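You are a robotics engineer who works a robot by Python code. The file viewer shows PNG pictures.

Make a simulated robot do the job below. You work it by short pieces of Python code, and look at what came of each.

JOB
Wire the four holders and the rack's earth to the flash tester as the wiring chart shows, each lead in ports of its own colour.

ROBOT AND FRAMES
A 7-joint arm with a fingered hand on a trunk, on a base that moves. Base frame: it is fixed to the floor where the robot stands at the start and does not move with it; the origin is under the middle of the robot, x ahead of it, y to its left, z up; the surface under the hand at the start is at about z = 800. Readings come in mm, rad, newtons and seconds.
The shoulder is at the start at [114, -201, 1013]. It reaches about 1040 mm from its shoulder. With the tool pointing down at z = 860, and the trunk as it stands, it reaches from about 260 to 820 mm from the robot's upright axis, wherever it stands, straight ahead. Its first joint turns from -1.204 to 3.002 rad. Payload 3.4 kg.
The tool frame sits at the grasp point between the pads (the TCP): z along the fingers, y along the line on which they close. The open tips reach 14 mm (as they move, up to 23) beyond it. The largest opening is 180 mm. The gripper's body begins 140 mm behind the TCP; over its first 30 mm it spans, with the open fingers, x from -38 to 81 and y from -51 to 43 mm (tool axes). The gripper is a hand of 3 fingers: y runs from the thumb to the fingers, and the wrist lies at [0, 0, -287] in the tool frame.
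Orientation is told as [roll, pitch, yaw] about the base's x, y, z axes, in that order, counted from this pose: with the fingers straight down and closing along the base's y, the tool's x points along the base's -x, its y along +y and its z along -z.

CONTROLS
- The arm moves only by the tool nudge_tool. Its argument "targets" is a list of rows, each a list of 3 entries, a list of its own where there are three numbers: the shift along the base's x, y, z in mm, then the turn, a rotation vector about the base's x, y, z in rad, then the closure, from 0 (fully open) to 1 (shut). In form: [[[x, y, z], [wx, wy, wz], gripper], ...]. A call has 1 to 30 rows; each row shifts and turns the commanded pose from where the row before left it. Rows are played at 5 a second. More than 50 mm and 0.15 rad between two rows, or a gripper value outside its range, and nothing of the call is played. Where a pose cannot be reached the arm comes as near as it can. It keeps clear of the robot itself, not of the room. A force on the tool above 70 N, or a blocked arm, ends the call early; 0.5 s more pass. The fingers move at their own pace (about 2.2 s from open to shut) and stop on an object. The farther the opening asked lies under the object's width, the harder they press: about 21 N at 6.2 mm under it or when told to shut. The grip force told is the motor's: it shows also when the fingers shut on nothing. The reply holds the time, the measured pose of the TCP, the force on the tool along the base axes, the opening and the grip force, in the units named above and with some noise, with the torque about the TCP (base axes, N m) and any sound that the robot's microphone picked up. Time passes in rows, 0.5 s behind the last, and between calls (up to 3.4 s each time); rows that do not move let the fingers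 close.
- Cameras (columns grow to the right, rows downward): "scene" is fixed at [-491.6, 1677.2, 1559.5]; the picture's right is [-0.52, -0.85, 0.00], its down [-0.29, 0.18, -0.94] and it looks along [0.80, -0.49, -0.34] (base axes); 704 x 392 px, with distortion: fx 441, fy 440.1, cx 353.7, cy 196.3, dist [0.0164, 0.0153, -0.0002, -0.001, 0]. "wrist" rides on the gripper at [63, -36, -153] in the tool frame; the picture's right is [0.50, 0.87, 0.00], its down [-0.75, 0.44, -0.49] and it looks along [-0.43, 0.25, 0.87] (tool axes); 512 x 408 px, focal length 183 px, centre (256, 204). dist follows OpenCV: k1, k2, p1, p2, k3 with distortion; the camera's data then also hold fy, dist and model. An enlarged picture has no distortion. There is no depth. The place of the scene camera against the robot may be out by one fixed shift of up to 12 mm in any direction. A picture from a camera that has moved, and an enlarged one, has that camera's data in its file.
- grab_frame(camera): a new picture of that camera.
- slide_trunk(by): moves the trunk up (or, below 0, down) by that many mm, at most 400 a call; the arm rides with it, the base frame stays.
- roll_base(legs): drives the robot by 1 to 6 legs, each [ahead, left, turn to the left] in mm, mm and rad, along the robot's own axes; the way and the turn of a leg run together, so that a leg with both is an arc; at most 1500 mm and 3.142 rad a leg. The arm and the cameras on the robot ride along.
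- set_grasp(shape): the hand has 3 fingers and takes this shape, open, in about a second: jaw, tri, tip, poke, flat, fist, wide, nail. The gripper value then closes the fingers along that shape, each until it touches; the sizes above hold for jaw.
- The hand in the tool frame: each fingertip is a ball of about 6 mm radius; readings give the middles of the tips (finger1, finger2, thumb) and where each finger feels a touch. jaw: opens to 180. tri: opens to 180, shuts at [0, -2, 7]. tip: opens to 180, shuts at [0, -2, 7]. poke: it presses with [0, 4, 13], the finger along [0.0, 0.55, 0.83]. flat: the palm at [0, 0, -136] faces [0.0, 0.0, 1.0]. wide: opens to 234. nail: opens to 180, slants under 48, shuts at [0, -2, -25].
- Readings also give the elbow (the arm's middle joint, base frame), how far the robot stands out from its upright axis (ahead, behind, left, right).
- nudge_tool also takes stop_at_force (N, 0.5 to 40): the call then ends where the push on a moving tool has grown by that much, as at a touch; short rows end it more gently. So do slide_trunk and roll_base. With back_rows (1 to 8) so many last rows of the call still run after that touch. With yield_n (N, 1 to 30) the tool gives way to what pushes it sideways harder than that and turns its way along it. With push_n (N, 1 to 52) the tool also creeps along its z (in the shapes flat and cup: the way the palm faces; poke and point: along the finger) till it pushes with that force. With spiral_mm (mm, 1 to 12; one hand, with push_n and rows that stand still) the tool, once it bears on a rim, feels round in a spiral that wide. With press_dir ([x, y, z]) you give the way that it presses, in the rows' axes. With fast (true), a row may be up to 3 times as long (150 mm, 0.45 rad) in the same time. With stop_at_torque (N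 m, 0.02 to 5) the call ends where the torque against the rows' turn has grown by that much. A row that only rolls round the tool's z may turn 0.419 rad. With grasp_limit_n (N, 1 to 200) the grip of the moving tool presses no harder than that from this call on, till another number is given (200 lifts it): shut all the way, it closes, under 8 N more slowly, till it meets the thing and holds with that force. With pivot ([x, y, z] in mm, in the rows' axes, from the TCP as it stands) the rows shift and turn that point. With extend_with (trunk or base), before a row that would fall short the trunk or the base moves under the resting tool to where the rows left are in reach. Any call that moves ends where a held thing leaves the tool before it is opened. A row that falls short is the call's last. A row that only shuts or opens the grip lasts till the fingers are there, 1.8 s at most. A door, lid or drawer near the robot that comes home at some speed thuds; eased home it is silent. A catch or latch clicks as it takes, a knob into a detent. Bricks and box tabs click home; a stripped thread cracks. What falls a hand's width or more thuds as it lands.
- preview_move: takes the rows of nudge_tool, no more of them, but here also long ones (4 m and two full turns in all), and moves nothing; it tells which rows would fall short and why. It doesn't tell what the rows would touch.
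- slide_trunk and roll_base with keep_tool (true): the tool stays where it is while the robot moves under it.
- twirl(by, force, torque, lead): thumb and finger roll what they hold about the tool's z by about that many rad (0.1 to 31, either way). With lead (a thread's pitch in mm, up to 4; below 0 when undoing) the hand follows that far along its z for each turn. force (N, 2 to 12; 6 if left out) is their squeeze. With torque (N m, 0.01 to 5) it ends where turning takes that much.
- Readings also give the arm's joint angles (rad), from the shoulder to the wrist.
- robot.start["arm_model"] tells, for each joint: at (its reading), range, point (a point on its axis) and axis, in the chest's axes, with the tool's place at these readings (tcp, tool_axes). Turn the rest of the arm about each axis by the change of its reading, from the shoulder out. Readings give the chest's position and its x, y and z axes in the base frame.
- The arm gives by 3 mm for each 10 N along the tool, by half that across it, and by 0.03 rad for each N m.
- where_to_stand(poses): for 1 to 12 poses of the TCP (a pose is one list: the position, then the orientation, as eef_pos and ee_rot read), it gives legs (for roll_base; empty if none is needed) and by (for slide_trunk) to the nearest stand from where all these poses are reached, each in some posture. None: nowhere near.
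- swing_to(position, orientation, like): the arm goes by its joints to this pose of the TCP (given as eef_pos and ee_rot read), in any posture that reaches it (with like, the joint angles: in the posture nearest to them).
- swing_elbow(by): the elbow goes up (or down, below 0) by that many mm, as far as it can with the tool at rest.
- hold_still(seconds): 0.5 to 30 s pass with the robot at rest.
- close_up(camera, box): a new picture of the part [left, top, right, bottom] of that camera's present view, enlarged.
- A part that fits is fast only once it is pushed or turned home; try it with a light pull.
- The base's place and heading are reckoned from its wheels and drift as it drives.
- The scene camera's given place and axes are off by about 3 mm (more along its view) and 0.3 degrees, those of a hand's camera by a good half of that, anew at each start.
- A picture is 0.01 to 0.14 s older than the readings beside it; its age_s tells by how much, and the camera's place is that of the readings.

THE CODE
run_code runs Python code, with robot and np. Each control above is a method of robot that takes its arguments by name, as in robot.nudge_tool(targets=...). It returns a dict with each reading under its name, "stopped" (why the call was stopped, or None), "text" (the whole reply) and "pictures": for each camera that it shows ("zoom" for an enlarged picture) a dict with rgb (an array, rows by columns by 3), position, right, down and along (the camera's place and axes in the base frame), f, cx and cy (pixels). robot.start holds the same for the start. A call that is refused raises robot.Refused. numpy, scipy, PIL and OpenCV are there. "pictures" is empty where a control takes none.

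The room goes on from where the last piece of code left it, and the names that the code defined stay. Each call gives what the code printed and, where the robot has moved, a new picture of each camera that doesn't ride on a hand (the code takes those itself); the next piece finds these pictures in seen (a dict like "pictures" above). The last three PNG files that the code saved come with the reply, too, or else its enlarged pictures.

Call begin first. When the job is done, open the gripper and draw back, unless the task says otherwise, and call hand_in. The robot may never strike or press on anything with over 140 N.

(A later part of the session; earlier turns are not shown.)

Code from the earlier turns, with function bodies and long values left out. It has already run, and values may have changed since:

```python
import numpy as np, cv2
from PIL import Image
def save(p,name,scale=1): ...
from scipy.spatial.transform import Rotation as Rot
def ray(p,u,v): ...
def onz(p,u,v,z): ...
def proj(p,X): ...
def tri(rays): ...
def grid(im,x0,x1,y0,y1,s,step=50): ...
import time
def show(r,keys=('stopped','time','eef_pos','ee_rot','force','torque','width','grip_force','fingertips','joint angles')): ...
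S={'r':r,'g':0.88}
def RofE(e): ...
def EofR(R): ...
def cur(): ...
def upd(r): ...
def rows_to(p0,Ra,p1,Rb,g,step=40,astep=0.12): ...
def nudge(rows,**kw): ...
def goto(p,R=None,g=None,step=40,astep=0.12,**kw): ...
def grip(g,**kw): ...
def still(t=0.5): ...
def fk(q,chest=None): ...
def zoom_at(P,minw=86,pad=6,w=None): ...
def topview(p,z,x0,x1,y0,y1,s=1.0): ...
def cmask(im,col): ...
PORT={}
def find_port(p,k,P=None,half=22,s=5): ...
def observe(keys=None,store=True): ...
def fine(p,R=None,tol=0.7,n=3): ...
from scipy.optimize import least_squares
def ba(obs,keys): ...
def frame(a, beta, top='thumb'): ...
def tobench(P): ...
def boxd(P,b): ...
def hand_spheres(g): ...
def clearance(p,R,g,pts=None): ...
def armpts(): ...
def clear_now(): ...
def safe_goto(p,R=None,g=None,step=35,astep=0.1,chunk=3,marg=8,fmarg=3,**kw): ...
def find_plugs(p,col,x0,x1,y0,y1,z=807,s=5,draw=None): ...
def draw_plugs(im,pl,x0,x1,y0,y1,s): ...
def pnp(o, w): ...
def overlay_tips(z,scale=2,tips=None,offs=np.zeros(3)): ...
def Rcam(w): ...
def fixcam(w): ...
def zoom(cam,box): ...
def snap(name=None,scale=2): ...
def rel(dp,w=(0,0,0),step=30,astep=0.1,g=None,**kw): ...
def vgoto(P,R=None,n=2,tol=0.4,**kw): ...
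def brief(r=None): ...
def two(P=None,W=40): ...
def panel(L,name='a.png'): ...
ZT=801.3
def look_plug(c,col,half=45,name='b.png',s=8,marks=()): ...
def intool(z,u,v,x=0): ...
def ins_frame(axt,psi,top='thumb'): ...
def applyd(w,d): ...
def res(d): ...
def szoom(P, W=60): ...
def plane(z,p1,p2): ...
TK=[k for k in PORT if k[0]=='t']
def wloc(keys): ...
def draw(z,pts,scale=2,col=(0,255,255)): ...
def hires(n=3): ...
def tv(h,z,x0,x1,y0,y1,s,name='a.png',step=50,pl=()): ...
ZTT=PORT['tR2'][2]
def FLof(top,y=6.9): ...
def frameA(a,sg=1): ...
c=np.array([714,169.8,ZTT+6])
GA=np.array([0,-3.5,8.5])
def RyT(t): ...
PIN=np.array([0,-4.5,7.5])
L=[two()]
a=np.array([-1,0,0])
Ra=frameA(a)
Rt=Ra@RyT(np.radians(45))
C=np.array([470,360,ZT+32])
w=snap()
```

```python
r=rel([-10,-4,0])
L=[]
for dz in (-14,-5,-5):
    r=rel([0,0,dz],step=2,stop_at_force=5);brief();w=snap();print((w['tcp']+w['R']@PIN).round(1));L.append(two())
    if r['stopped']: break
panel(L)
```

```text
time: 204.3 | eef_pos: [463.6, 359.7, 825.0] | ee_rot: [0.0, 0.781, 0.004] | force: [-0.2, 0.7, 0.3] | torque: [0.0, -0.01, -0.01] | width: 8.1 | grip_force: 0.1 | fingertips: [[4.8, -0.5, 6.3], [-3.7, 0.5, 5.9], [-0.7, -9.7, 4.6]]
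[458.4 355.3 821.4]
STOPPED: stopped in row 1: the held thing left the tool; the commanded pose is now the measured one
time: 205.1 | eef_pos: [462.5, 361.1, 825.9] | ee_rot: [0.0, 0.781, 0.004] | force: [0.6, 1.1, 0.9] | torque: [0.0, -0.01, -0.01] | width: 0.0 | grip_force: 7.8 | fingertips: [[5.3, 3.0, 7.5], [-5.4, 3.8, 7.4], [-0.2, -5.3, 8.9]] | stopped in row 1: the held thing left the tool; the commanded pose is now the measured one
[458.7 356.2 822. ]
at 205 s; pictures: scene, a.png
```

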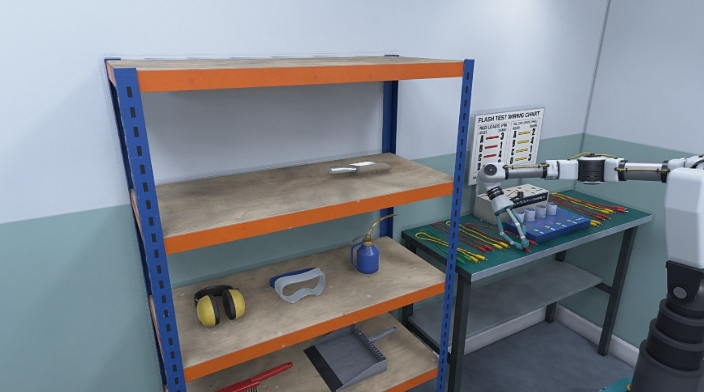

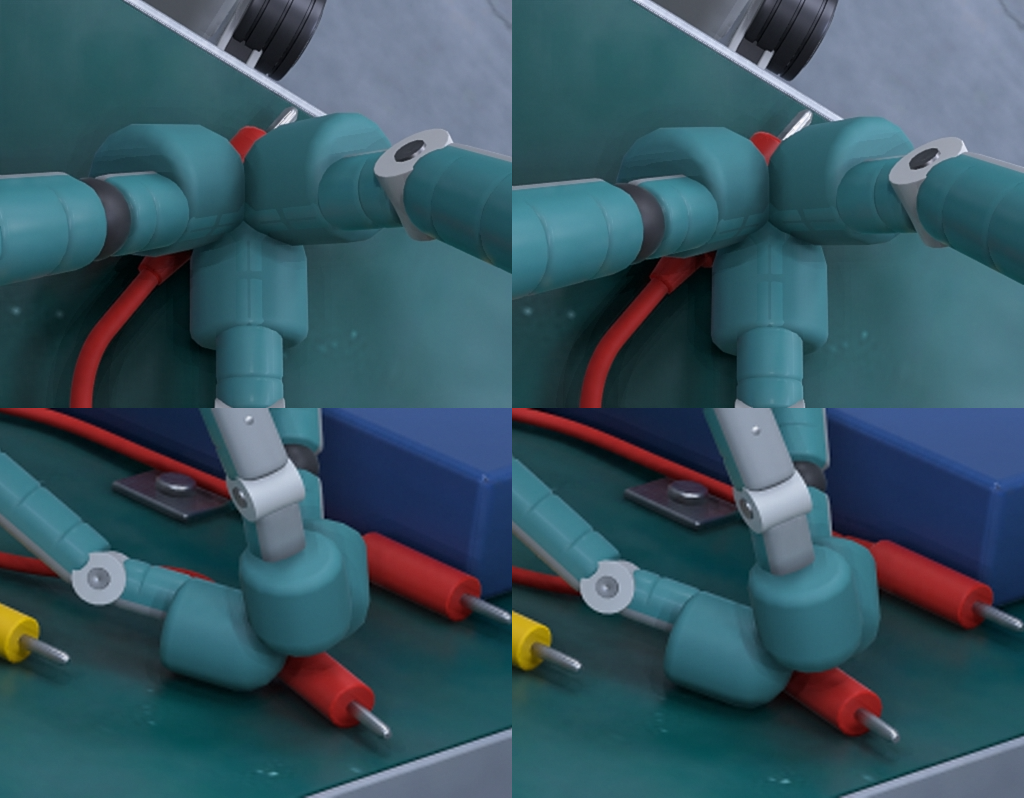

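```python
r=rel([0,0,35],g=1.0)
c=np.array([455,355,ZT+6]);Ra=frameA([-1,0,0])
r=safe_goto(c+[10,0,75],Ra,g=0.7);still(0.6)
def look_plug(c,col,half=45,name='b.png',s=8,marks=()):
    z=zoom_at(np.array(c)+np.array([[half,half,0],[-half,-half,0],[half,-half,0],[-half,half,0]]))
    box=(c[0]-half,c[0]+half,c[1]-half,c[1]+half)
    pl,im=find_plugs(z,col,*box,z=c[2],s=s)
    pl=[(p+a*1.0,a) for p,a in pl];pl.sort(key=lambda t:np.linalg.norm(t[0]-c))
    if name: Image.fromarray(grid(draw_plugs(im,list(pl)+list(marks),*box,s),*box,s,10)).save(name)
    return pl
pl=look_plug(c,'R',half=60,s=6,name='a.png');print(pl)
```

```text
[(array([450.27852858, 354.61122271, 807.3       ]), array([-0.96916127,  0.24642733,  0.        ]))]
at 211 s; pictures: scene, a.png
```

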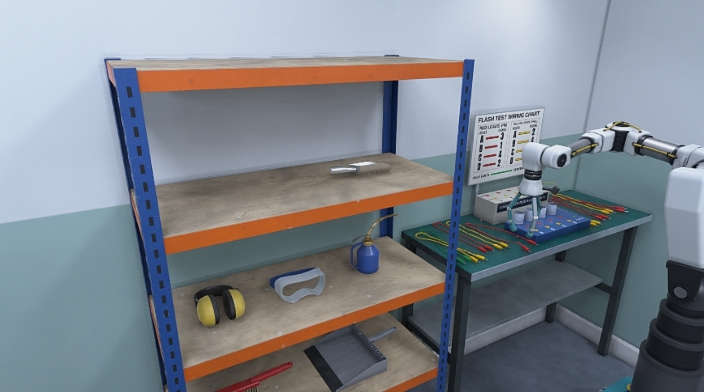

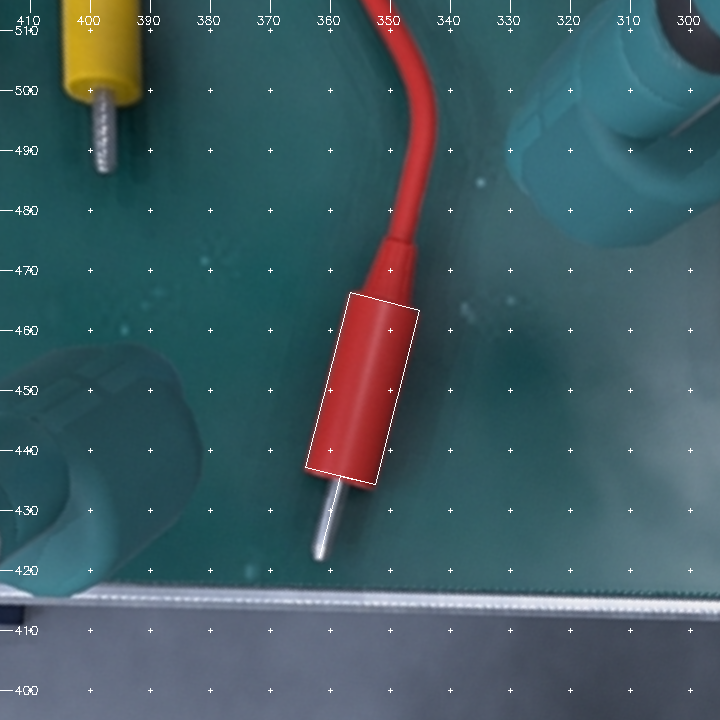

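```python
def xedge(y): return 413+0.0244*(y-360)
def pickA(c,a,sg=1,gopen=0.83,f=6):
    Ra=frameA(a,sg);Pg=np.array(c)-Ra@GA
    grip(gopen)
    w=vgoto(Pg+[0,0,14],Ra,n=3,tol=0.6);print('aim',(w['tcp']-Pg).round(1),clear_now())
    r=rel([0,0,-20],step=2,stop_at_force=1.5);print('down',(snap()['tcp']-Pg).round(1),r.get('touch'))
    S['g']=1.0
    r=upd(robot.nudge_tool(targets=[[[0,0,0],[0,0,0],1.0],[[0,0,0],[0,0,0],1.0]],grasp_limit_n=f));brief()
    return Ra
c,a=pl[0]
Ra=pickA(c,a)
r=rel([0,0,6],step=3);brief()
Ra=frameA([-1,0,0]);y=355
r=safe_goto(np.array([xedge(y)-40,y,ZT+14])-Ra@PIN,Ra,step=12);brief()
Rt=Ra@RyT(np.radians(-30))
r=safe_goto(np.array([xedge(y)-66,y,ZT-22])-Rt@PIN,Rt,step=10,astep=0.08);brief();print(clear_now(),S['r']['joint angles'])
save(szoom([400,y,780],60),'a.png',1.5)
```

```text
aim [-0.9  0.1 14.1] {'finger': (25.3, 'table'), 'palm': (124.8, 'rack'), 'wrist': (208.6, 'holders'), 'camera': (157.7, 'rack'), 'forearm': (218.3, 'holders'), 'upperarm': (280.4, 'holders')}
STOPPED: stopped in row 10: the force on the tool changed by as much as was asked; the commanded pose now lies on the row's line, as far along as the tool got
down [-1.5 -0.6  0.5] None
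time: 218.0 | eef_pos: [450.6, 357.5, 815.1] | ee_rot: [0.002, -0.001, -0.246] | force: [-0.3, 0.6, 0.8] | mean force: [-0.32, 0.09, 0.36] | torque: [0.01, -0.03, 0.03] | width: 13.9 | grip_force: 5.9 | fingertips: [[9.3, 7.3, 6.7], [-6.4, 6.8, 6.1], [-0.1, -13.4, 6.5]] | touch: [[7.9, 2.5, 7.0], [-6.2, 0.8, 7.0], [0.0, -8.7, 6.7]]
time: 219.1 | eef_pos: [450.4, 357.8, 821.1] | ee_rot: [0.002, -0.001, -0.246] | force: [0.0, -0.7, 0.0] | torque: [-0.01, 0.0, -0.02] | width: 14.3 | grip_force: 6.4 | fingertips: [[10.1, 6.4, 6.9], [-8.1, 5.5, 5.8], [-0.1, -14.4, 7.3]] | touch: [[7.8, 3.2, 7.2], [-7.0, 0.5, 7.1], [-0.9, -10.4, 7.2]]
time: 221.3 | eef_pos: [372.8, 360.2, 821.5] | ee_rot: [-0.001, -0.001, -0.009] | force: [0.2, -0.3, -0.4] | torque: [0.01, 0.04, 0.02] | width: 14.3 | grip_force: 6.2 | fingertips: [[10.1, 6.4, 6.9], [-8.1, 5.5, 5.8], [-0.1, -14.4, 7.3]] | touch: [[7.1, 3.8, 7.2], [-6.4, 0.0, 7.3], [-0.5, -10.5, 7.3]]
STOPPED: stopped in row 6: the held thing left the tool; the commanded pose is now the measured one
time: 223.4
eef_pos: [347.1, 359.6, 791.7]
ee_rot: [-0.002, -0.449, 0.002]
force: [-0.5, 0.3, -0.2]
torque: [-0.01, 0.0, 0.02]
width: 0.0
grip_force: 3.5
shape: jaw
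fingertips: [[5.5, 2.5, 7.7], [-5.6, 2.8, 8.2], [0.0, -6.8, 7.5]]
joint angles: [1.677, 0.089, -2.051, 2.388, 0.904, -1.573, 0.833]
elbow: [392.0, 52.8, 1160.4]
joints allow a turn about the tool's z of: [2.443, -4.363]
trunk travel left (down, up): [-276.0, 266.0]
robot x, y, heading: [-39.8, 262.9, -0.007]
stands out: [512.0, 274.0, 261.0, 296.0]
chest position: [-8.8, 260.6, 1170.3]
chest axes: [[0.9952, -0.0028, -0.0974], [0.003, 1.0, 0.0017], [0.0974, -0.002, 0.9952]]
stops so far: 1
stopped in row 6: the held thing left the tool; the commanded pose is now the measured one
time: 223.4 | eef_pos: [347.1, 359.6, 791.7] | ee_rot: [-0.002, -0.449, 0.002] | force: [-0.5, 0.3, -0.2] | torque: [-0.01, 0.0, 0.02] | width: 0.0 | grip_force: 3.5 | fingertips: [[5.5, 2.5, 7.7], [-5.6, 2.8, 8.2], [0.0, -6.8, 7.5]] | stopped in row 6: the held thing left the tool; the commanded pose is now the measured one
{'finger': (42.8, 'table'), 'palm': (144.6, 'table'), 'wrist': (242.4, 'table'), 'camera': (197.3, 'table'), 'forearm': (249.4, 'rack'), 'upperarm': (257.8, 'holders')} [1.677, 0.089, -2.051, 2.388, 0.904, -1.573, 0.833]
at 224 s; pictures: scene, a.png
```

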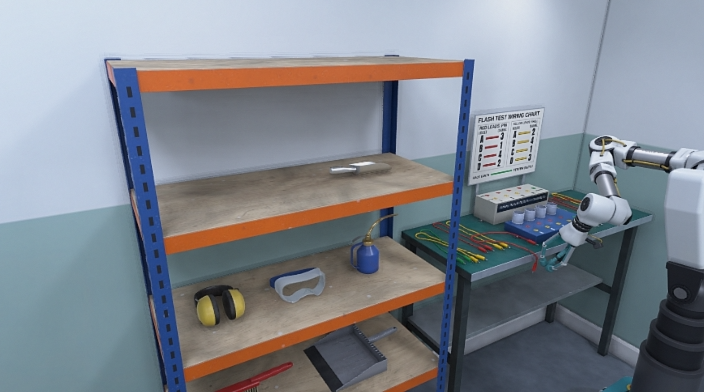

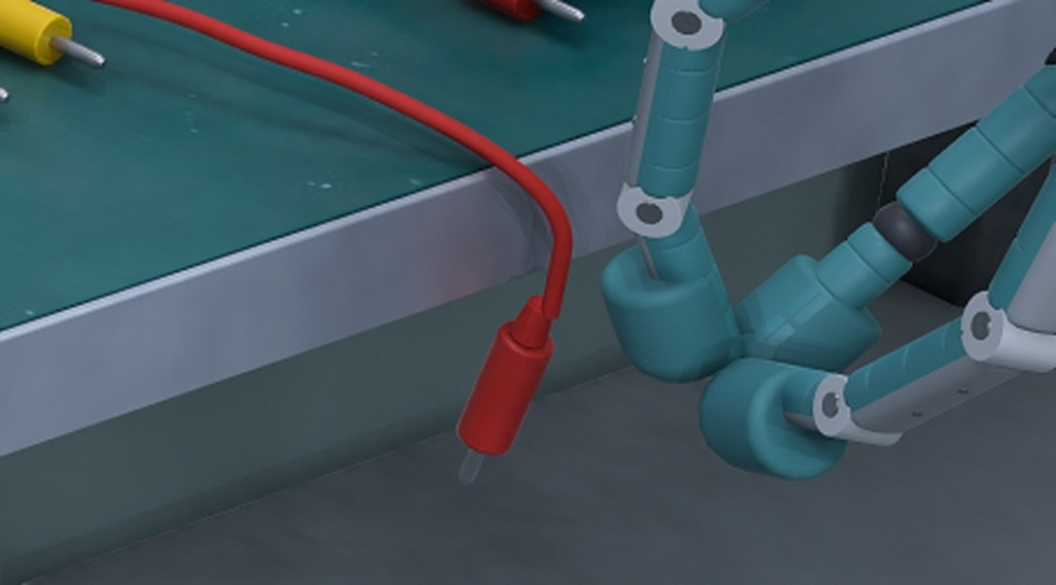

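```python
r=rel([-10,0,30]);still(2.5)
Ph=np.array([385,358,760.])
zs=szoom(Ph,40);
z1=zoom_at(Ph+np.array([[30,30,30],[-30,-30,-30],[30,-30,30],[-30,30,-30]]))
save(zs,'a.png',1.5);save(z1,'b.png',1.5)
print(S['r']['joint angles'],clear_now())
```

```text
[1.716, 0.091, -1.977, 2.438, 0.983, -1.611, 0.845] {'finger': (63.7, 'table'), 'palm': (173.2, 'table'), 'wrist': (272.3, 'table'), 'camera': (220.8, 'table'), 'forearm': (265.0, 'holders'), 'upperarm': (272.0, 'holders')}
at 227 s; pictures: scene, a.png, b.png
```

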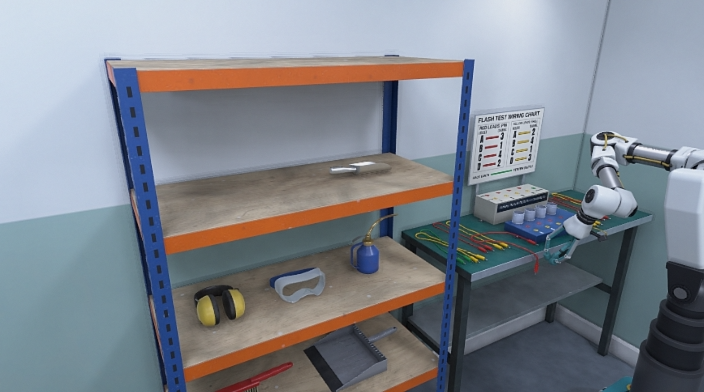

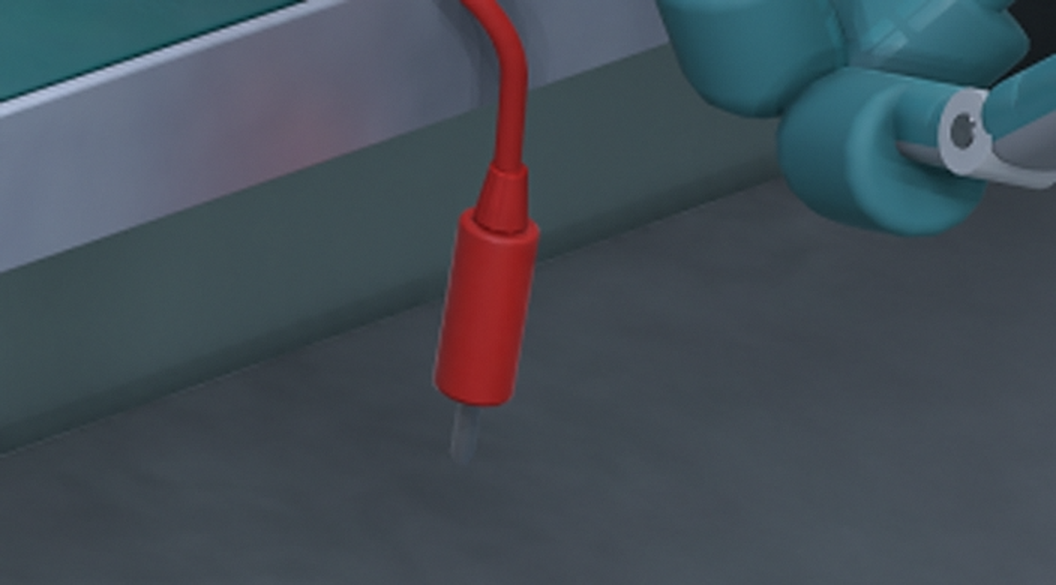

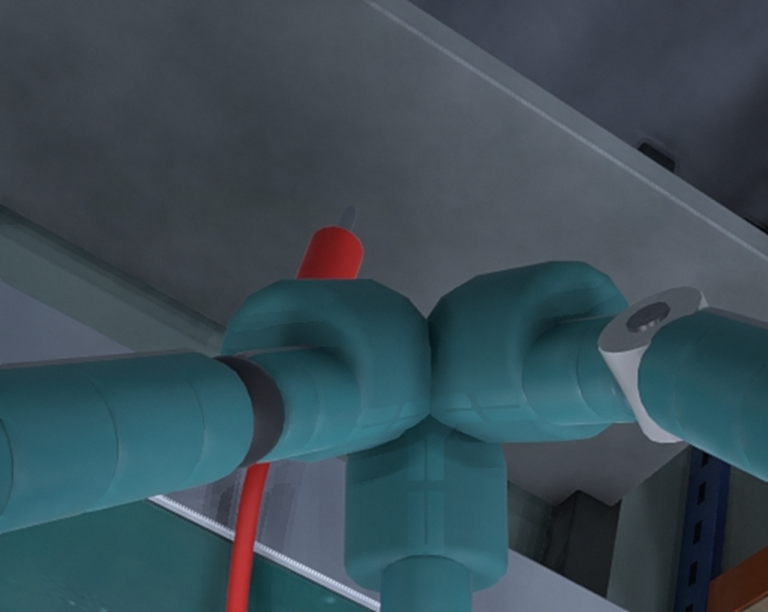

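```python
from scipy.spatial import ConvexHull
THS=np.linspace(0,2*np.pi,28,endpoint=False)
def perp(a):
    e1=np.cross(a,[0.3,0.9,0.1]) if abs(a@np.array([0.3,0.9,0.1]))<0.8 else np.cross(a,[1,0,0.]);e1/=np.linalg.norm(e1);return e1,np.cross(a,e1)
def hulls(z,c,a,parts=((15,6,-15,6),(-15,4,-25,2.5))):
    e1,e2=perp(a);ring=np.cos(THS)[:,None]*e1+np.sin(THS)[:,None]*e2;out=[]
    for s1,r1,s2,r2 in parts:
        uv=proj(z,np.vstack([c+a*s1+ring*r1,c+a*s2+ring*r2]));H=ConvexHull(uv);out.append((uv[H.vertices],H.equations))
    return out
def sdf(pts,H): return np.min([ (pts@e[:,:2].T+e[:,2]).max(1) for _,e in H],0)
def view_data(z,col,c,rad=45):
    im=np.ascontiguousarray(z['rgb']).astype(np.uint8);im=cv2.GaussianBlur(im,(3,3),0.7)
    m=cmask(im,col).astype(np.uint8);m=cv2.morphologyEx(m,cv2.MORPH_CLOSE,np.ones((3,3),np.uint8))
    ppm=z['f']/((c-z['position'])@z['along']);uv=proj(z,c)
    k=max(3,int(6.5*ppm))|1
    thick=cv2.morphologyEx(m,cv2.MORPH_OPEN,cv2.getStructuringElement(cv2.MORPH_ELLIPSE,(k,k)))
    n,lab,st,cen=cv2.connectedComponentsWithStats(thick);keep=np.zeros_like(m)
    if n>1:
        dd=np.array([np.min(np.hypot(*(np.array(np.nonzero(lab==i))[::-1]-uv[:,None]))) for i in range(1,n)])
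        for i in range(1,n):
            if dd[i-1]<dd.min()+8*ppm and dd[i-1]<rad*ppm: keep[lab==i]=1
    near=cv2.dilate(keep,np.ones((int(20*ppm)|1,)*2,np.uint8))
    cs,_=cv2.findContours(m,cv2.RETR_EXTERNAL,cv2.CHAIN_APPROX_NONE)
    E=np.vstack([x[:,0,:] for x in cs]) if cs else np.zeros((0,2),int)
    Hh,Ww=m.shape
    E=E[(near[E[:,1],E[:,0]]>0)&(E[:,0]>0)&(E[:,1]>0)&(E[:,0]<Ww-1)&(E[:,1]<Hh-1)]
    E=E[::max(1,len(E)//300)]+0.5
    T=np.array(np.nonzero(keep))[::-1].T;T=T[::max(1,len(T)//200)]+0.5
    dt=cv2.distanceTransform(1-m,cv2.DIST_L2,3)
    return dict(z=z,E=E,T=T,ppm=ppm,dt=dt,m=m)
from scipy.ndimage import map_coordinates
def fit_plug(zs_,col,c0,a0,shift=None,occl=False,prior=None,rad=45,starts=None):
    # zs_: views; shift: per-view sigma (mm) of its own offset; occl: parts may be hidden
    V=[view_data(z,col,c0,rad) for z in zs_];nv=len(V)
    if shift is None: shift=[0.01]*nv
    a0=np.array(a0,float)/np.linalg.norm(a0);e1,e2=perp(a0)
    def unpack(x):
        a=a0+e1*x[3]+e2*x[4];return c0+x[:3],a/np.linalg.norm(a),x[5:].reshape(nv,3)
    def res(x,stage):
        c,a,sh=unpack(x);out=[]
        for v,s_,sg in zip(V,sh,shift):
            z=v['z'];cc=c+s_[0]*z['right']+s_[1]*z['down'];H=hulls(z,cc,a)
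            if len(v['T']): out.append(np.maximum(sdf(v['T'],H)/v['ppm']-0.15,0)*(1.0 if stage==0 else 2.0))
            if stage==0 or not occl:
                uv=proj(z,cc+a*np.linspace(-24,14,20)[:,None]);uv2=np.clip(uv,0,[v['dt'].shape[1]-1,v['dt'].shape[0]-1])
                d=(map_coordinates(v['dt'],[uv2[:,1],uv2[:,0]],order=1,mode='nearest'))/v['ppm'];out.append(d*(0.15 if occl else 1.5))
            if len(v['E']):
                d=sdf(v['E'],H)/v['ppm']-s_[2];k=(2.5,0.8,0.3)[stage]
                out.append(d/np.sqrt(1+(d/k)**2)*(0.5,1.5,3)[stage])
            out.append([s_[0]/sg,s_[1]/sg,(s_[2]+0.05)/0.03])
        out.append(x[:3]/30);out.append(x[3:5]/1.0)
        if prior is not None: out.append(prior(c,a))
        return np.concatenate(out)
    best=None
    for st in (starts or [np.zeros(5)]):
        x=np.r_[st,np.zeros(3*nv)]
        for stage in range(3):
            s=least_squares(res,x,args=(stage,),x_scale=np.r_[1,1,1,.05,.05,[1,1,.1]*nv],diff_step=None,max_nfev=40);x=s.x
        if best is None or s.cost<best.cost: best=s
    c,a,sh=unpack(best.x)
    inl=[int((np.abs(sdf(v['E'],hulls(v['z'],c+s_[0]*v['z']['right']+s_[1]*v['z']['down'],a))/v['ppm']-s_[2])<0.3).sum()) if len(v['E']) else 0 for v,s_ in zip(V,sh)]
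    return dict(c=c,a=a,sh=sh,inl=[(i,len(v['E'])) for i,v in zip(inl,V)],views=zs_)
def draw_fit(F,name='a.png',pts=(),size=560,half=42):
    ims=[]
    for z,s_ in zip(F['views'],F['sh']):
        cc=F['c']+s_[0]*z['right']+s_[1]*z['down'];ppm=z['f']/((cc-z['position'])@z['along']);k=size/(2*half*ppm);u0=proj(z,cc+F['a']*4)-half*ppm
        im=cv2.warpAffine(np.ascontiguousarray(z['rgb']).astype(np.uint8),np.array([[k,0,-u0[0]*k+(k-1)/2],[0,k,-u0[1]*k+(k-1)/2]]),(size,size),flags=cv2.INTER_CUBIC)
        im=np.clip(255*(im/255.)**0.75,0,255).astype(np.uint8)
        for P,_ in hulls(z,cc,F['a'],((15,6,-15,6),(-15,4,-25,2.5),(27,2,15,2),(29,.6,27,2))):
            cv2.polylines(im,[(((P-u0)*k-0.5)*16).round().astype(np.int32)],True,(255,255,255),1,cv2.LINE_AA,4)
        for P in pts: cv2.drawMarker(im,tuple(int(round(t)) for t in (proj(z,P)-u0)*k-0.5),(0,255,255),cv2.MARKER_CROSS,11,1)
        ims.append(im)
    Image.fromarray(np.hstack(ims)).save(name)
Rc=frame([-1,0,0],np.radians(-25),'thumb')
Ph=np.array([392,358,748.])
r=safe_goto(Ph-Rc[:,2]*75+[-15,0,0],Rc,g=0.6);still(1.0);print(clear_now(),S['r']['joint angles'])
def box3(P,h): return np.array(P)+h*np.array([[1,1,1],[-1,-1,-1],[1,-1,1],[-1,1,-1],[1,1,-1],[-1,-1,1]])
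zs=szoom(Ph,40);z1=zoom_at(box3(Ph,28))
t=time.time();F=fit_plug([z1,zs],'R',Ph,[0,0,-1],shift=[0.01,3]);print(time.time()-t,F['c'],F['a'],F['sh'],F['inl'])
draw_fit(F)
```

```text
{'finger': (48.4, 'table'), 'palm': (163.0, 'table'), 'wrist': (262.4, 'table'), 'camera': (198.8, 'table'), 'forearm': (196.6, 'rack'), 'upperarm': (203.6, 'rack')} [1.51, 0.157, -1.859, 2.41, 0.906, -1.77, 2.276]
1.747556209564209 [399.64632592 348.58426255 748.06954299] [ 0.00445811 -0.00924278 -0.99994735] [[ 3.18609099e-06 -3.38968570e-05 -4.43775755e-02]
 [ 2.01041951e+00 -1.98587958e+00 -1.12921970e-01]] [(196, 305), (328, 441)]
at 233 s; pictures: scene, a.png
```

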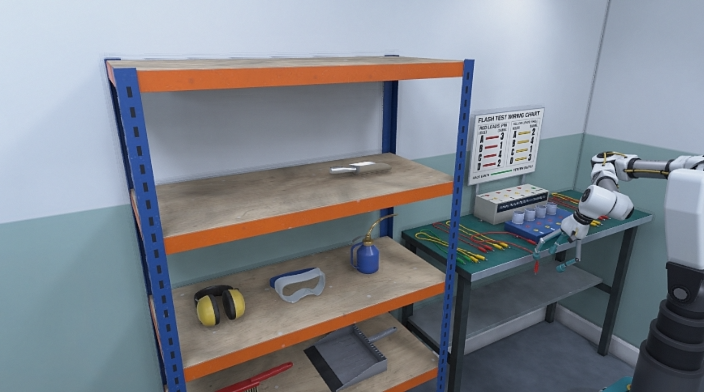

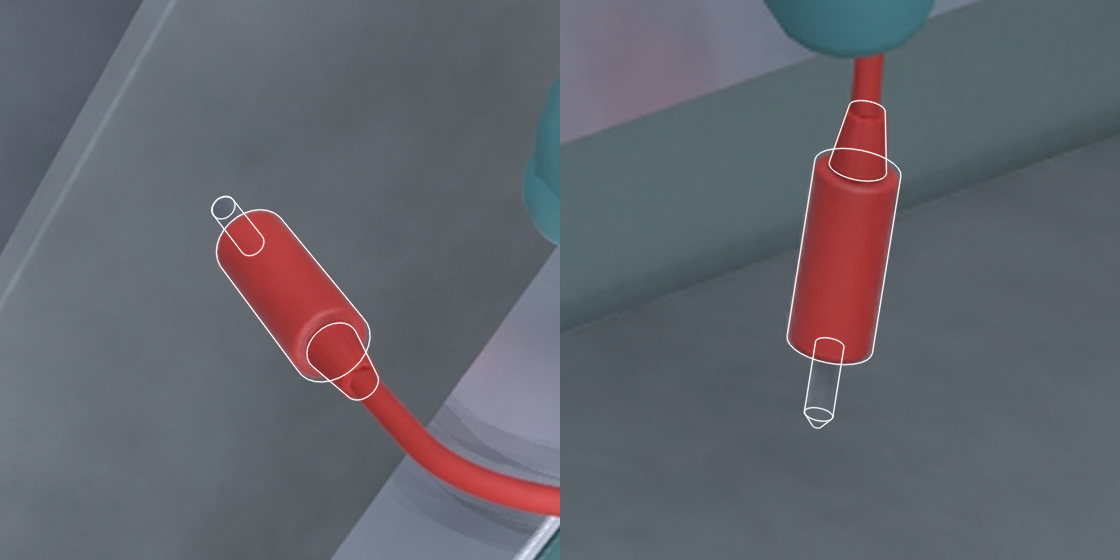

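```python
CT=np.array([0,0,7.])
Rc=frame([-1,0,0],np.radians(-33),'thumb')
C=F['c']-F['a']*7+[-1.5,0,0];Pg=C-Rc@CT
print(Pg,clearance(Pg,Rc,0.86))
grip(0.85)
w=vgoto(Pg+[-32,0,14],Rc,n=2,step=15);still(1.0)
zs=szoom(F['c'],40);z1=zoom_at(box3(F['c'],28))
F=fit_plug([z1,zs],'R',F['c'],F['a'],shift=[0.01,3],occl=True);print(F['c'],F['a'],F['sh'],F['inl'],clear_now());draw_fit(F)
```

```text
[394.30264592 348.64896199 760.93986839] {'finger': (2.0, 'table'), 'palm': (95.2, 'table'), 'wrist': (194.9, 'table'), 'camera': (132.9, 'table')}
[398.77392312 349.48759911 748.65893343] [ 0.02378193 -0.02537721 -0.99939503] [[-1.36798300e-06 -3.54592089e-05 -5.08868518e-02]
 [ 1.80787168e+00 -2.01275987e+00 -1.21733953e-01]] [(175, 363), (212, 277)] {'finger': (34.3, 'table'), 'palm': (129.7, 'table'), 'wrist': (227.9, 'table'), 'camera': (168.8, 'table'), 'forearm': (174.5, 'rack'), 'upperarm': (181.5, 'rack')}
at 238 s; pictures: scene, a.png
```

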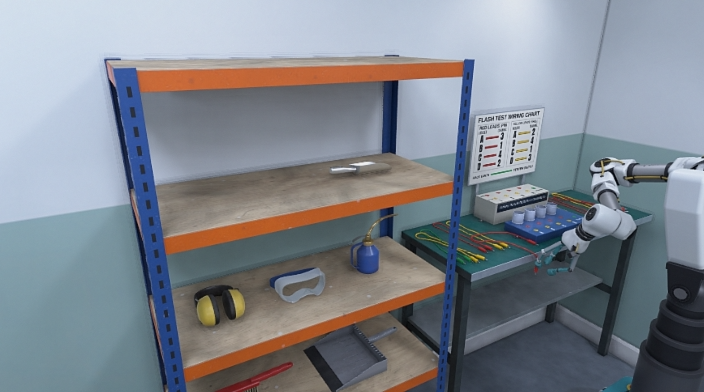

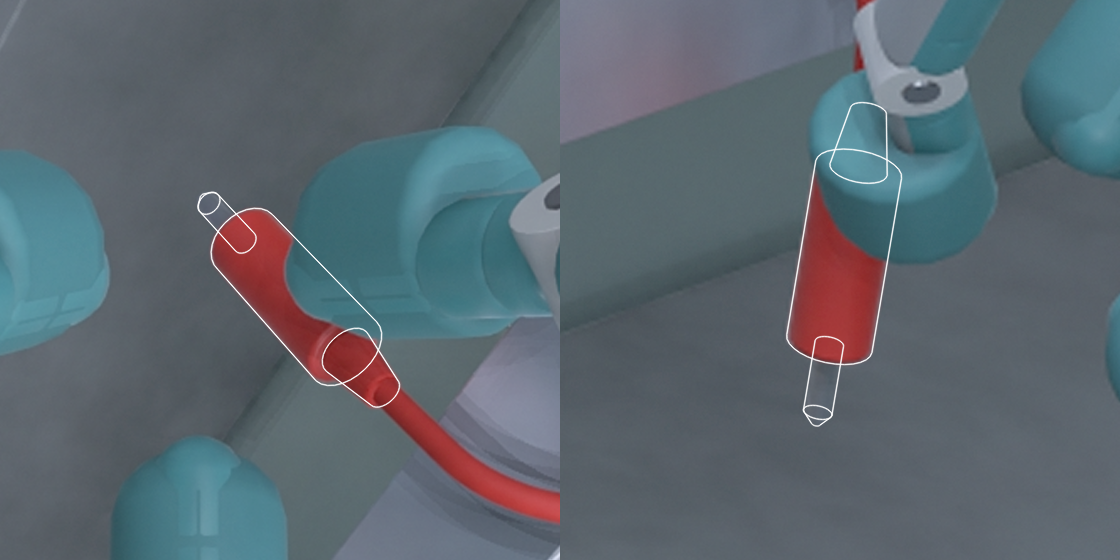

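```python
C=F['c']-F['a']*7+[0,0,0];Pg=C-Rc@CT
w=vgoto(Pg+[-14,0,1],Rc,n=2,step=10)
r=rel(Pg-w['tcp'],step=2.5,stop_at_force=1.5);brief();print(snap()['tcp']-Pg)
L=[two(C)]
S['g']=1.0
r=upd(robot.nudge_tool(targets=[[[0,0,0],[0,0,0],1.0]]*3,grasp_limit_n=6));brief();L.append(two(C))
r=upd(robot.nudge_tool(targets=[[[0,0,0],[0,0,0],1.0]]*4,grasp_limit_n=14));brief();L.append(two(C))
panel(L)
```

```text
time: 241.6 | eef_pos: [395.0, 347.1, 761.3] | ee_rot: [0.573, -0.002, -1.576] | force: [0.3, 0.7, -0.7] | torque: [-0.01, 0.08, 0.0] | width: 25.0 | grip_force: 0.1 | fingertips: [[17.1, 8.7, 7.4], [-16.8, 9.8, 8.0], [-0.8, -20.2, 6.7]]
[ 0.84576129 -0.14444746  0.25996218]
time: 242.9 | eef_pos: [395.1, 347.1, 761.3] | ee_rot: [0.573, -0.002, -1.576] | force: [0.0, -0.1, -0.2] | mean force: [0.22, 0.14, 0.06] | torque: [0.01, -0.01, -0.01] | width: 9.7 | grip_force: 6.6 | fingertips: [[10.3, 5.6, 7.0], [-9.9, 4.5, 6.7], [-0.5, -8.9, 5.7]] | touch: [[6.5, 3.9, 6.0], [-4.9, 4.0, 7.4], [0.7, -4.5, 8.1]]
time: 243.8 | eef_pos: [395.1, 347.1, 761.2] | ee_rot: [0.573, -0.002, -1.576] | force: [0.8, 0.5, 0.2] | mean force: [0.42, -0.05, 0.17] | torque: [-0.03, -0.02, 0.0] | width: 10.4 | grip_force: 14.2 | fingertips: [[8.7, 5.1, 7.3], [-9.9, 4.5, 6.7], [-0.1, -7.6, 5.6]] | touch: [[6.5, 3.9, 5.4], [-5.4, 3.1, 6.8], [0.0, -4.3, 7.2]]
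at 244 s; pictures: scene, a.png
```

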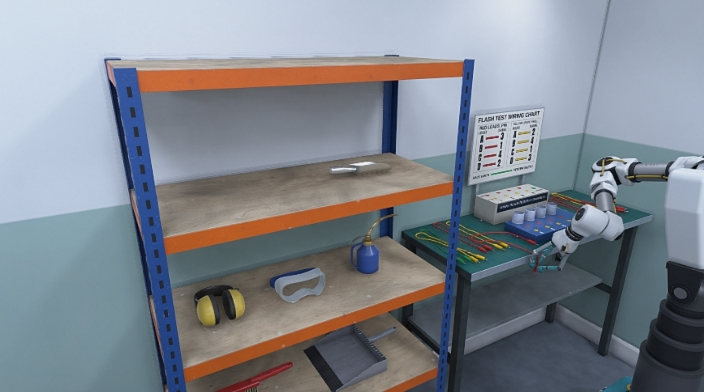

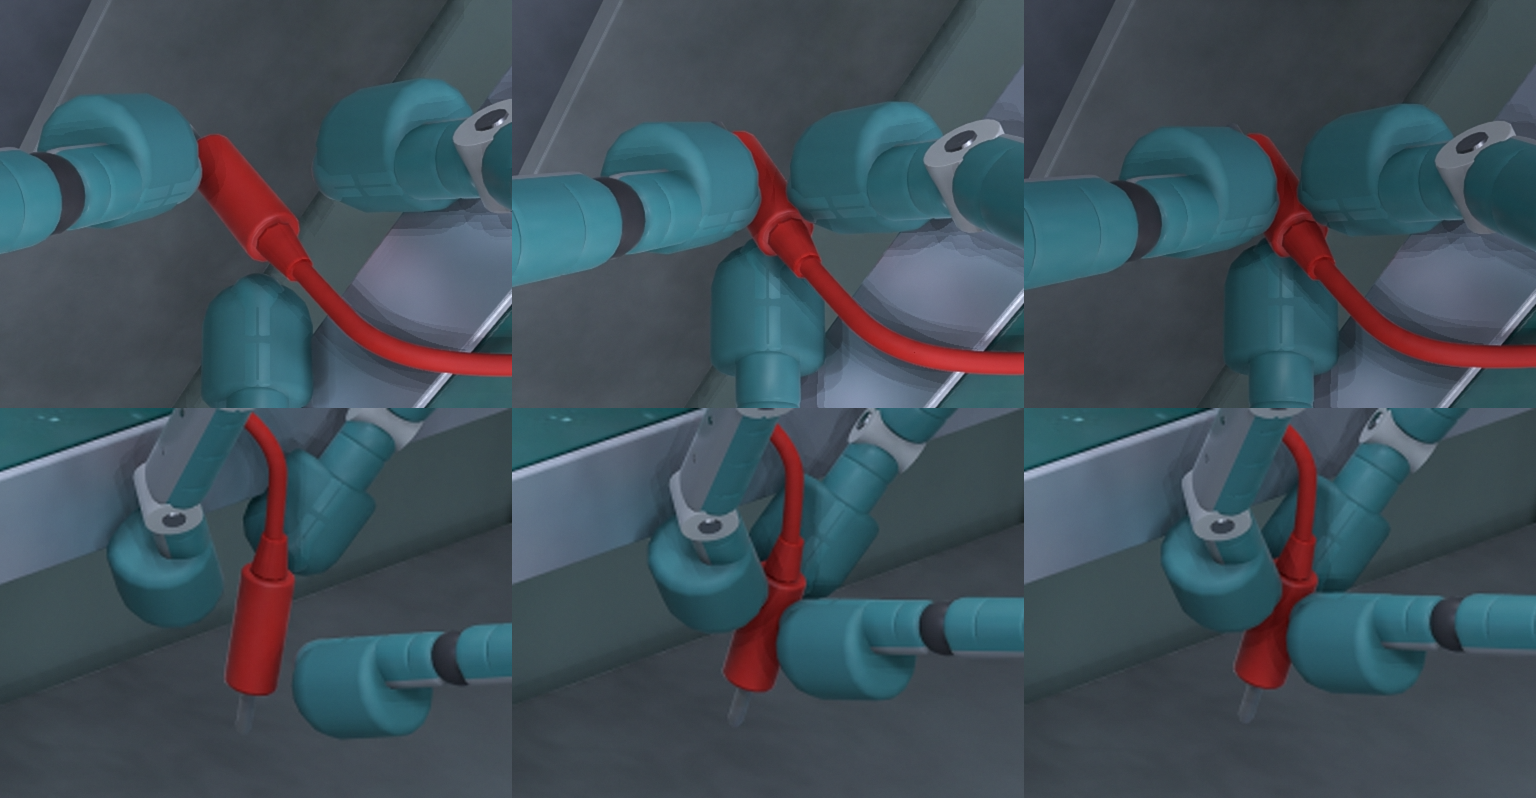

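```python
def held_views(d=None,W=30):
    zw=zoom('wrist',[213,150,299,218])
    if d is not None: zw=applyd(zw,d)
    zs=szoom(zw['tcp']+zw['R']@np.array([0,0,15.]),W)
    return zw,zs
HELD={'c':np.array([0,-2,13.]),'a':np.array([0,-0.4,0.9])}
def held_fit(col,d=None,sg=3,name='a.png',pts=(),use_scene=True):
    zw,zs=held_views(d)
    c0=zw['tcp']+zw['R']@HELD['c'];a0=zw['R']@HELD['a']
    ctr=zw['tcp']+zw['R']@np.array([0,0,7.])
    def prior(c,a):
        v=ctr-c;return (v-(v@a)*a)/1.5
    F=fit_plug([zw,zs] if use_scene else [zw],col,c0,a0,shift=[0.01,sg] if use_scene else [0.01],occl=True,prior=prior,rad=25)
    HELD['c']=zw['R'].T@(F['c']-zw['tcp']);HELD['a']=zw['R'].T@F['a'];HELD['tip']=HELD['c']+29*HELD['a']
    print('held c',HELD['c'].round(2),'a',HELD['a'].round(3),'tip',HELD['tip'].round(2),'world a',F['a'].round(3),'sh',F['sh'][-1].round(2),F['inl'])
    if name: draw_fit(F,name,pts)
    return F
r=rel([-15,0,20],step=10);r=safe_goto([385,350,880],step=20);still(0.5);brief()
F=held_fit('R',name='a.png')
Ri=ins_frame(HELD['a'],0.0)
r=safe_goto([520,340,1010],Ri,step=25);r=safe_goto([660,260,1030],Ri,step=25)
r=safe_goto(PORT['tR2']+[-15,0,50]-Ri@HELD['tip'],Ri,step=25);still(0.8);brief();print(clear_now())
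wc,d,q=wloc(TK);print(d,q)
F=held_fit('R',d,sg=0.4,name='b.png')
```

```text
time: 247.1 | eef_pos: [385.5, 350.3, 878.9] | ee_rot: [0.573, -0.002, -1.576] | force: [-0.1, 0.5, 0.4] | mean force: [0.07, -0.03, -0.12] | torque: [0.04, 0.0, -0.01] | width: 9.4 | grip_force: 14.4 | fingertips: [[9.4, 6.6, 5.9], [-8.4, 5.0, 7.5], [-0.2, -6.6, 5.8]] | touch: [[6.6, 5.3, 5.6], [-5.2, 5.2, 6.9], [0.0, -3.9, 7.9]]
held c [0.02 1.71 8.67] a [ 0.109 -0.764  0.636] tip [  3.18 -20.44  27.12] world a [-0.297  0.11  -0.948] sh [-4.13  3.23 -0.05] [(54, 478), (95, 277)]
time: 256.0 | eef_pos: [746.7, 157.0, 985.6] | ee_rot: [0.876, -0.112, -1.479] | force: [-0.1, 0.5, -0.4] | mean force: [0.09, -0.08, -0.32] | torque: [0.03, -0.01, -0.01] | width: 8.0 | grip_force: 14.2 | fingertips: [[9.4, 6.6, 5.9], [-8.5, 5.3, 7.0], [-0.8, -8.7, 6.9]] | touch: [[6.3, 5.0, 6.0], [-5.5, 5.2, 6.8], [-0.1, -4.2, 8.1]]
{'finger': (45.4, 'chart'), 'palm': (133.0, 'chart'), 'wrist': (207.1, 'chart'), 'camera': (138.0, 'holders'), 'forearm': (218.1, 'chart'), 'upperarm': (246.2, 'rwall')}
[ 4.74390201e-01 -2.93153548e+00  1.63424917e+00  5.64713154e-04
  1.45226210e-04  3.64773195e-05] (4, np.float64(0.24))
held c [ 1.04 -0.11 13.92] a [-0.005 -0.311  0.95 ] tip [ 0.9  -9.13 41.49] world a [ 0.538 -0.05  -0.842] sh [ 0.16  0.27 -0.06] [(113, 462), (107, 365)]
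at 256 s; pictures: scene, a.png, b.png
```

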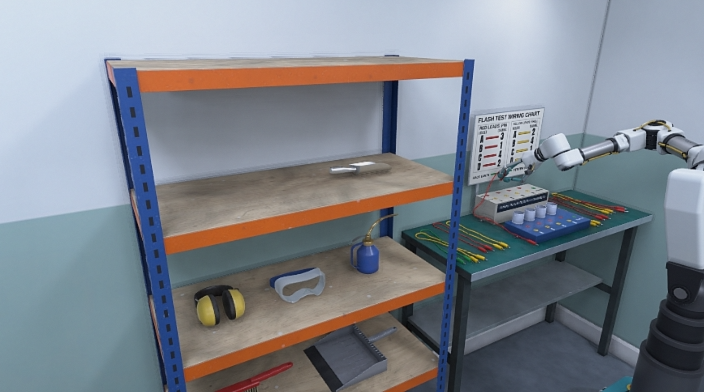

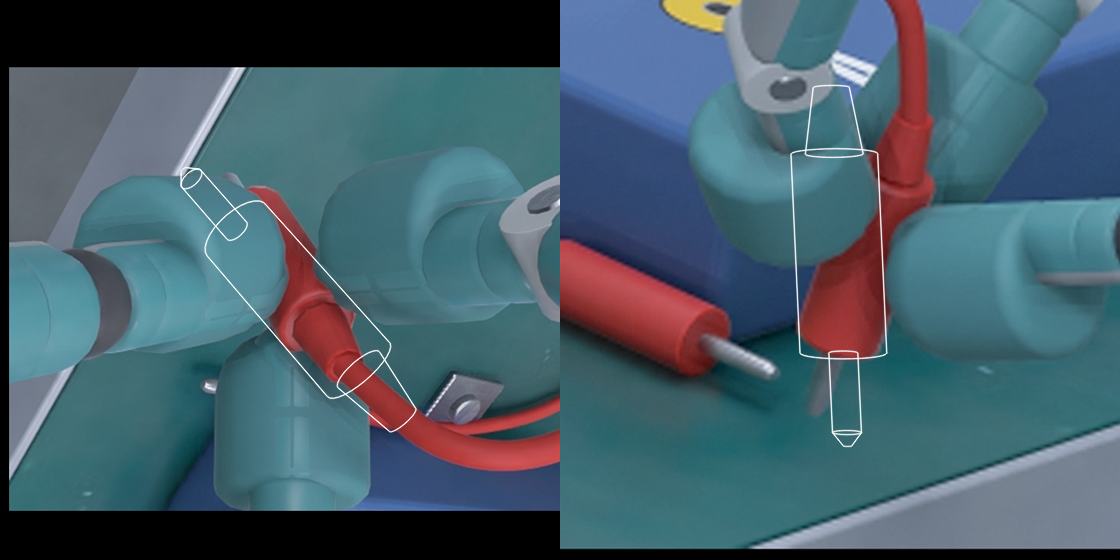

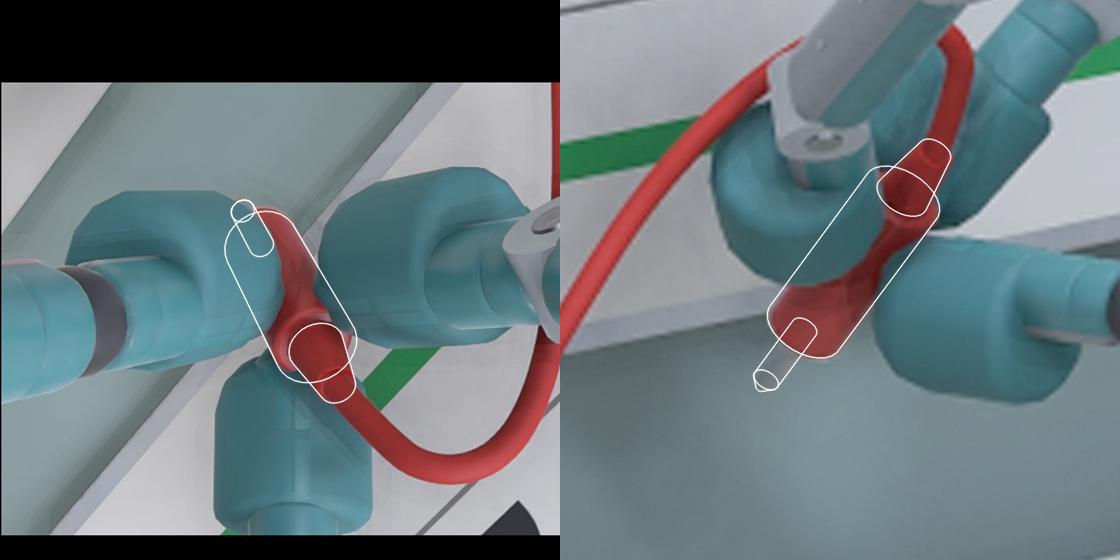

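```python
def move_tip(wc,P,R,step=12,astep=0.06,**kw):
    # relative move that takes the pin tip to P with tool orientation R, pivoting at the tip
    tipv=wc['R']@HELD['tip'];dp=np.array(P)-(wc['tcp']+tipv);dw=Rot.from_matrix(R@wc['R'].T).as_rotvec()
    return rel(dp,dw,step=step,astep=astep,pivot=tipv.tolist(),**kw)
def upright(wc):
    a=wc['R']@HELD['a'];v=np.cross(a,[0,0,-1.]);s_=np.linalg.norm(v)
    return Rot.from_rotvec(v/max(s_,1e-9)*np.arcsin(min(1,s_))).as_matrix()@wc['R']
Ri=ins_frame(HELD['a'],0.0);print(clearance(PORT['tR2']-[0,0,14]-Ri@HELD['tip'],Ri,0.94))
r=move_tip(wc,PORT['tR2']+[0,0,30],Ri);r=rel([0,0,-21],step=7,stop_at_force=3);still(0.6);brief();print(clear_now())
wc,d,q=wloc(TK);print(d,q)
F=held_fit('R',d,sg=0.4,name='a.png',pts=[PORT['tR2']]);print('tip-port',F['c']+29*F['a']-PORT['tR2'])
```

```text
{'finger': (17.4, 'chart'), 'palm': (38.6, 'chart'), 'wrist': (56.5, 'chart'), 'camera': (100.7, 'chart')}
time: 260.6 | eef_pos: [765.0, 158.3, 955.1] | ee_rot: [0.311, 0.01, -1.587] | force: [-1.1, -0.1, 0.5] | mean force: [-0.27, 0.05, -0.23] | torque: [0.02, -0.01, -0.02] | width: 8.0 | grip_force: 13.9 | fingertips: [[9.4, 6.6, 5.9], [-8.5, 5.3, 7.0], [-0.8, -8.7, 6.9]] | touch: [[6.1, 5.6, 6.5], [-4.7, 5.3, 7.2], [-0.5, -4.0, 8.3]]
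{'finger': (18.9, 'chart'), 'palm': (37.9, 'chart'), 'wrist': (55.3, 'chart'), 'camera': (100.1, 'chart'), 'forearm': (67.3, 'chart'), 'upperarm': (334.0, 'holders')}
[ 2.86995163e-01 -2.17968846e+00  1.10746090e+00 -7.42583456e-05
 -1.07932872e-03  3.10341187e-04] (5, np.float64(0.19))
held c [ 1.8  -1.38 13.39] a [ 0.035 -0.357  0.934] tip [  2.82 -11.72  40.46] world a [-0.051  0.045 -0.998] sh [-0.11 -0.29 -0.07] [(118, 457), (97, 254)]
tip-port [-4.19650296  2.64003891  9.39806372]
at 261 s; pictures: scene, a.png
```

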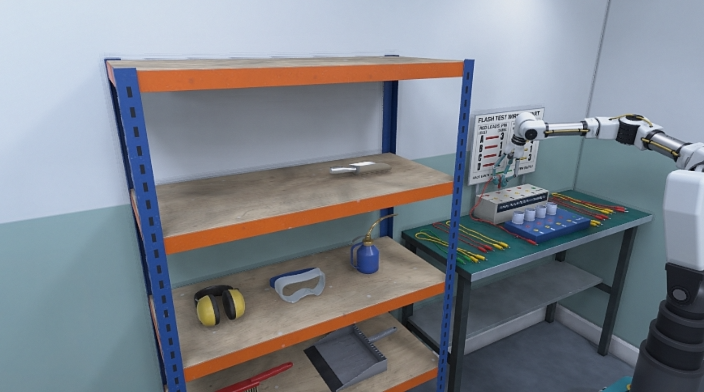

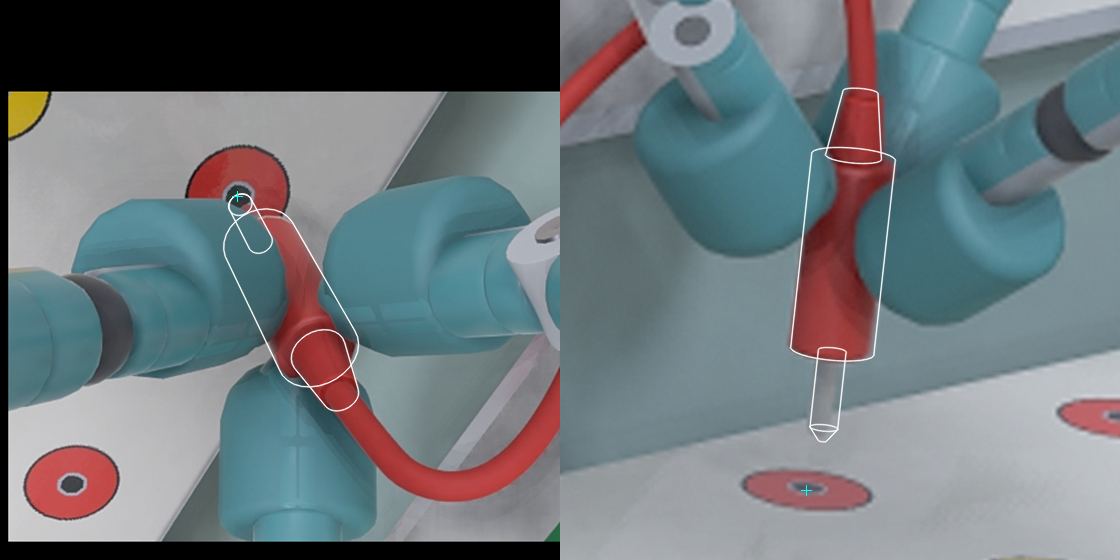

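```python
_vd=view_data
def port_mask(z,col,rr=10.3):
    m=np.zeros(z['rgb'].shape[:2],np.uint8)
    for k,P in PORT.items():
        if k[1]!=col or (P-z['position'])@z['along']<40: continue
        uv=proj(z,P+rr*np.stack([np.cos(THS),np.sin(THS),0*THS],1))
        if np.abs(uv).max()<5000: cv2.fillConvexPoly(m,(uv-0.5).round().astype(np.int32),1)
    return cv2.dilate(m,np.ones((5,5),np.uint8))
def view_data(z,col,c,rad=45):
    pm=port_mask(z,col);z2=dict(z);im=np.array(z['rgb']).astype(np.uint8);im[pm>0]=(90,90,90);z2['rgb']=im
    v=_vd(z2,col,c,rad);v['z']=z
    pm2=cv2.dilate(pm,np.ones((7,7),np.uint8));E=v['E']
    if len(E): v['E']=E[pm2[E[:,1].astype(int),E[:,0].astype(int)]==0]
    return v
def circ(T):
    T=np.array(T)[:,:2];A=2*(T[1:]-T[0]);b=(T[1:]**2).sum(1)-(T[0]**2).sum();return np.linalg.solve(A,b)
def held_fit(col,d=None,sg=3,name='a.png',pts=(),use_scene=True,sa=0.25):
    zw,zs=held_views(d)
    c0=zw['tcp']+zw['R']@HELD['c'];a0=zw['R']@HELD['a']
    cc=circ(S['r']['fingertips']);ctr=zw['tcp']+zw['R']@np.array([cc[0],cc[1],6.7])
    def prior(c,a):
        v=ctr-c;return np.r_[(v-(v@a)*a)/0.6,(a-a0)/sa*2,((v@a)+7)/2]
    F=fit_plug([zw,zs] if use_scene else [zw],col,c0,a0,shift=[0.01,sg] if use_scene else [0.01],occl=True,prior=prior,rad=16,starts=[np.zeros(5),np.array([0,0,0,.12,0]),np.array([0,0,0,-.12,0]),np.array([0,0,0,0,.12]),np.array([0,0,0,0,-.12])])
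    HELD['c']=zw['R'].T@(F['c']-zw['tcp']);HELD['a']=zw['R'].T@F['a'];HELD['tip']=HELD['c']+29*HELD['a']
    print('held c',HELD['c'].round(2),'a',HELD['a'].round(3),'tip',HELD['tip'].round(2),'circ',cc.round(1),'world a',F['a'].round(3),'sh',F['sh'][-1].round(2),F['inl'])
    if name: draw_fit(F,name,pts)
    return F
F=held_fit('R',d,sg=0.4,name='a.png',pts=[PORT['tR2']]);print('tip-port',F['c']+29*F['a']-PORT['tR2'])
```

```text
held c [ 1.59 -1.12 13.61] a [ 0.03  -0.348  0.937] tip [  2.45 -11.22  40.78] circ [0.8 1.3] world a [-0.042  0.04  -0.998] sh [ 0.03 -0.3  -0.07] [(114, 451), (97, 255)]
tip-port [-3.62007469  2.26791583  9.24529788]
at 261 s; pictures: a.png
```

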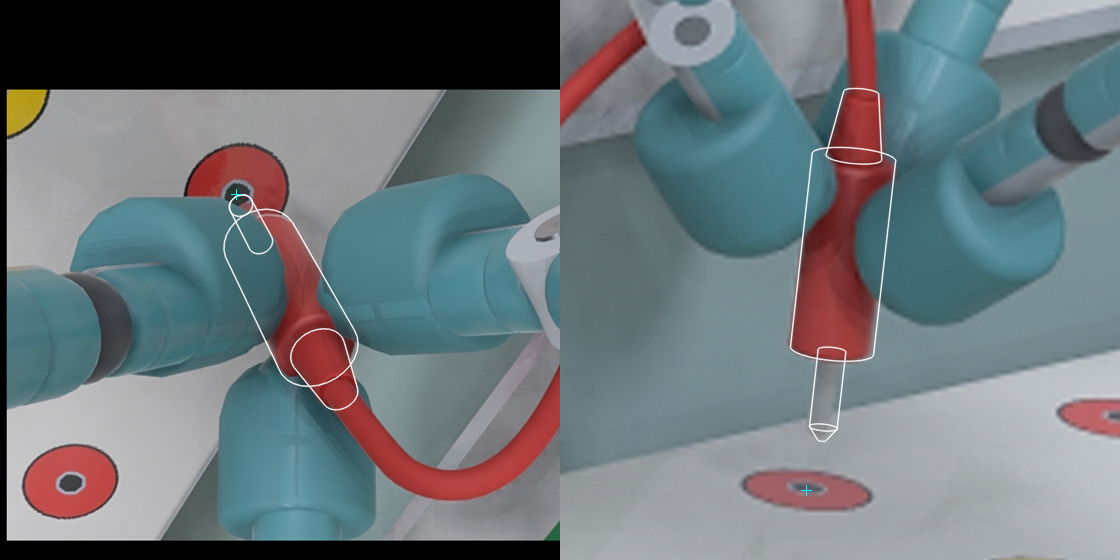

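```python
r=rel([0,0,24],step=8);still(0.6)
wc,d,q=wloc(TK);print(d,q)
F=held_fit('R',d,sg=0.4,name='a.png',pts=[PORT['tR2']]);print('tip-port',F['c']+29*F['a']-PORT['tR2'])
```

```text
[-1.32890743e-01 -3.10184133e+00  1.03414202e+00  1.75896117e-03
 -1.07972141e-03 -5.92775254e-04] (5, np.float64(0.23))
held c [ 1.59 -0.99 13.72] a [ 0.028 -0.346  0.938] tip [  2.4  -11.02  40.92] circ [0.8 1.3] world a [-0.04   0.038 -0.998] sh [ 0.14 -0.25 -0.07] [(122, 459), (98, 251)]
tip-port [-3.55192734  1.88577745 32.38485914]
at 262 s; pictures: scene, a.png
```

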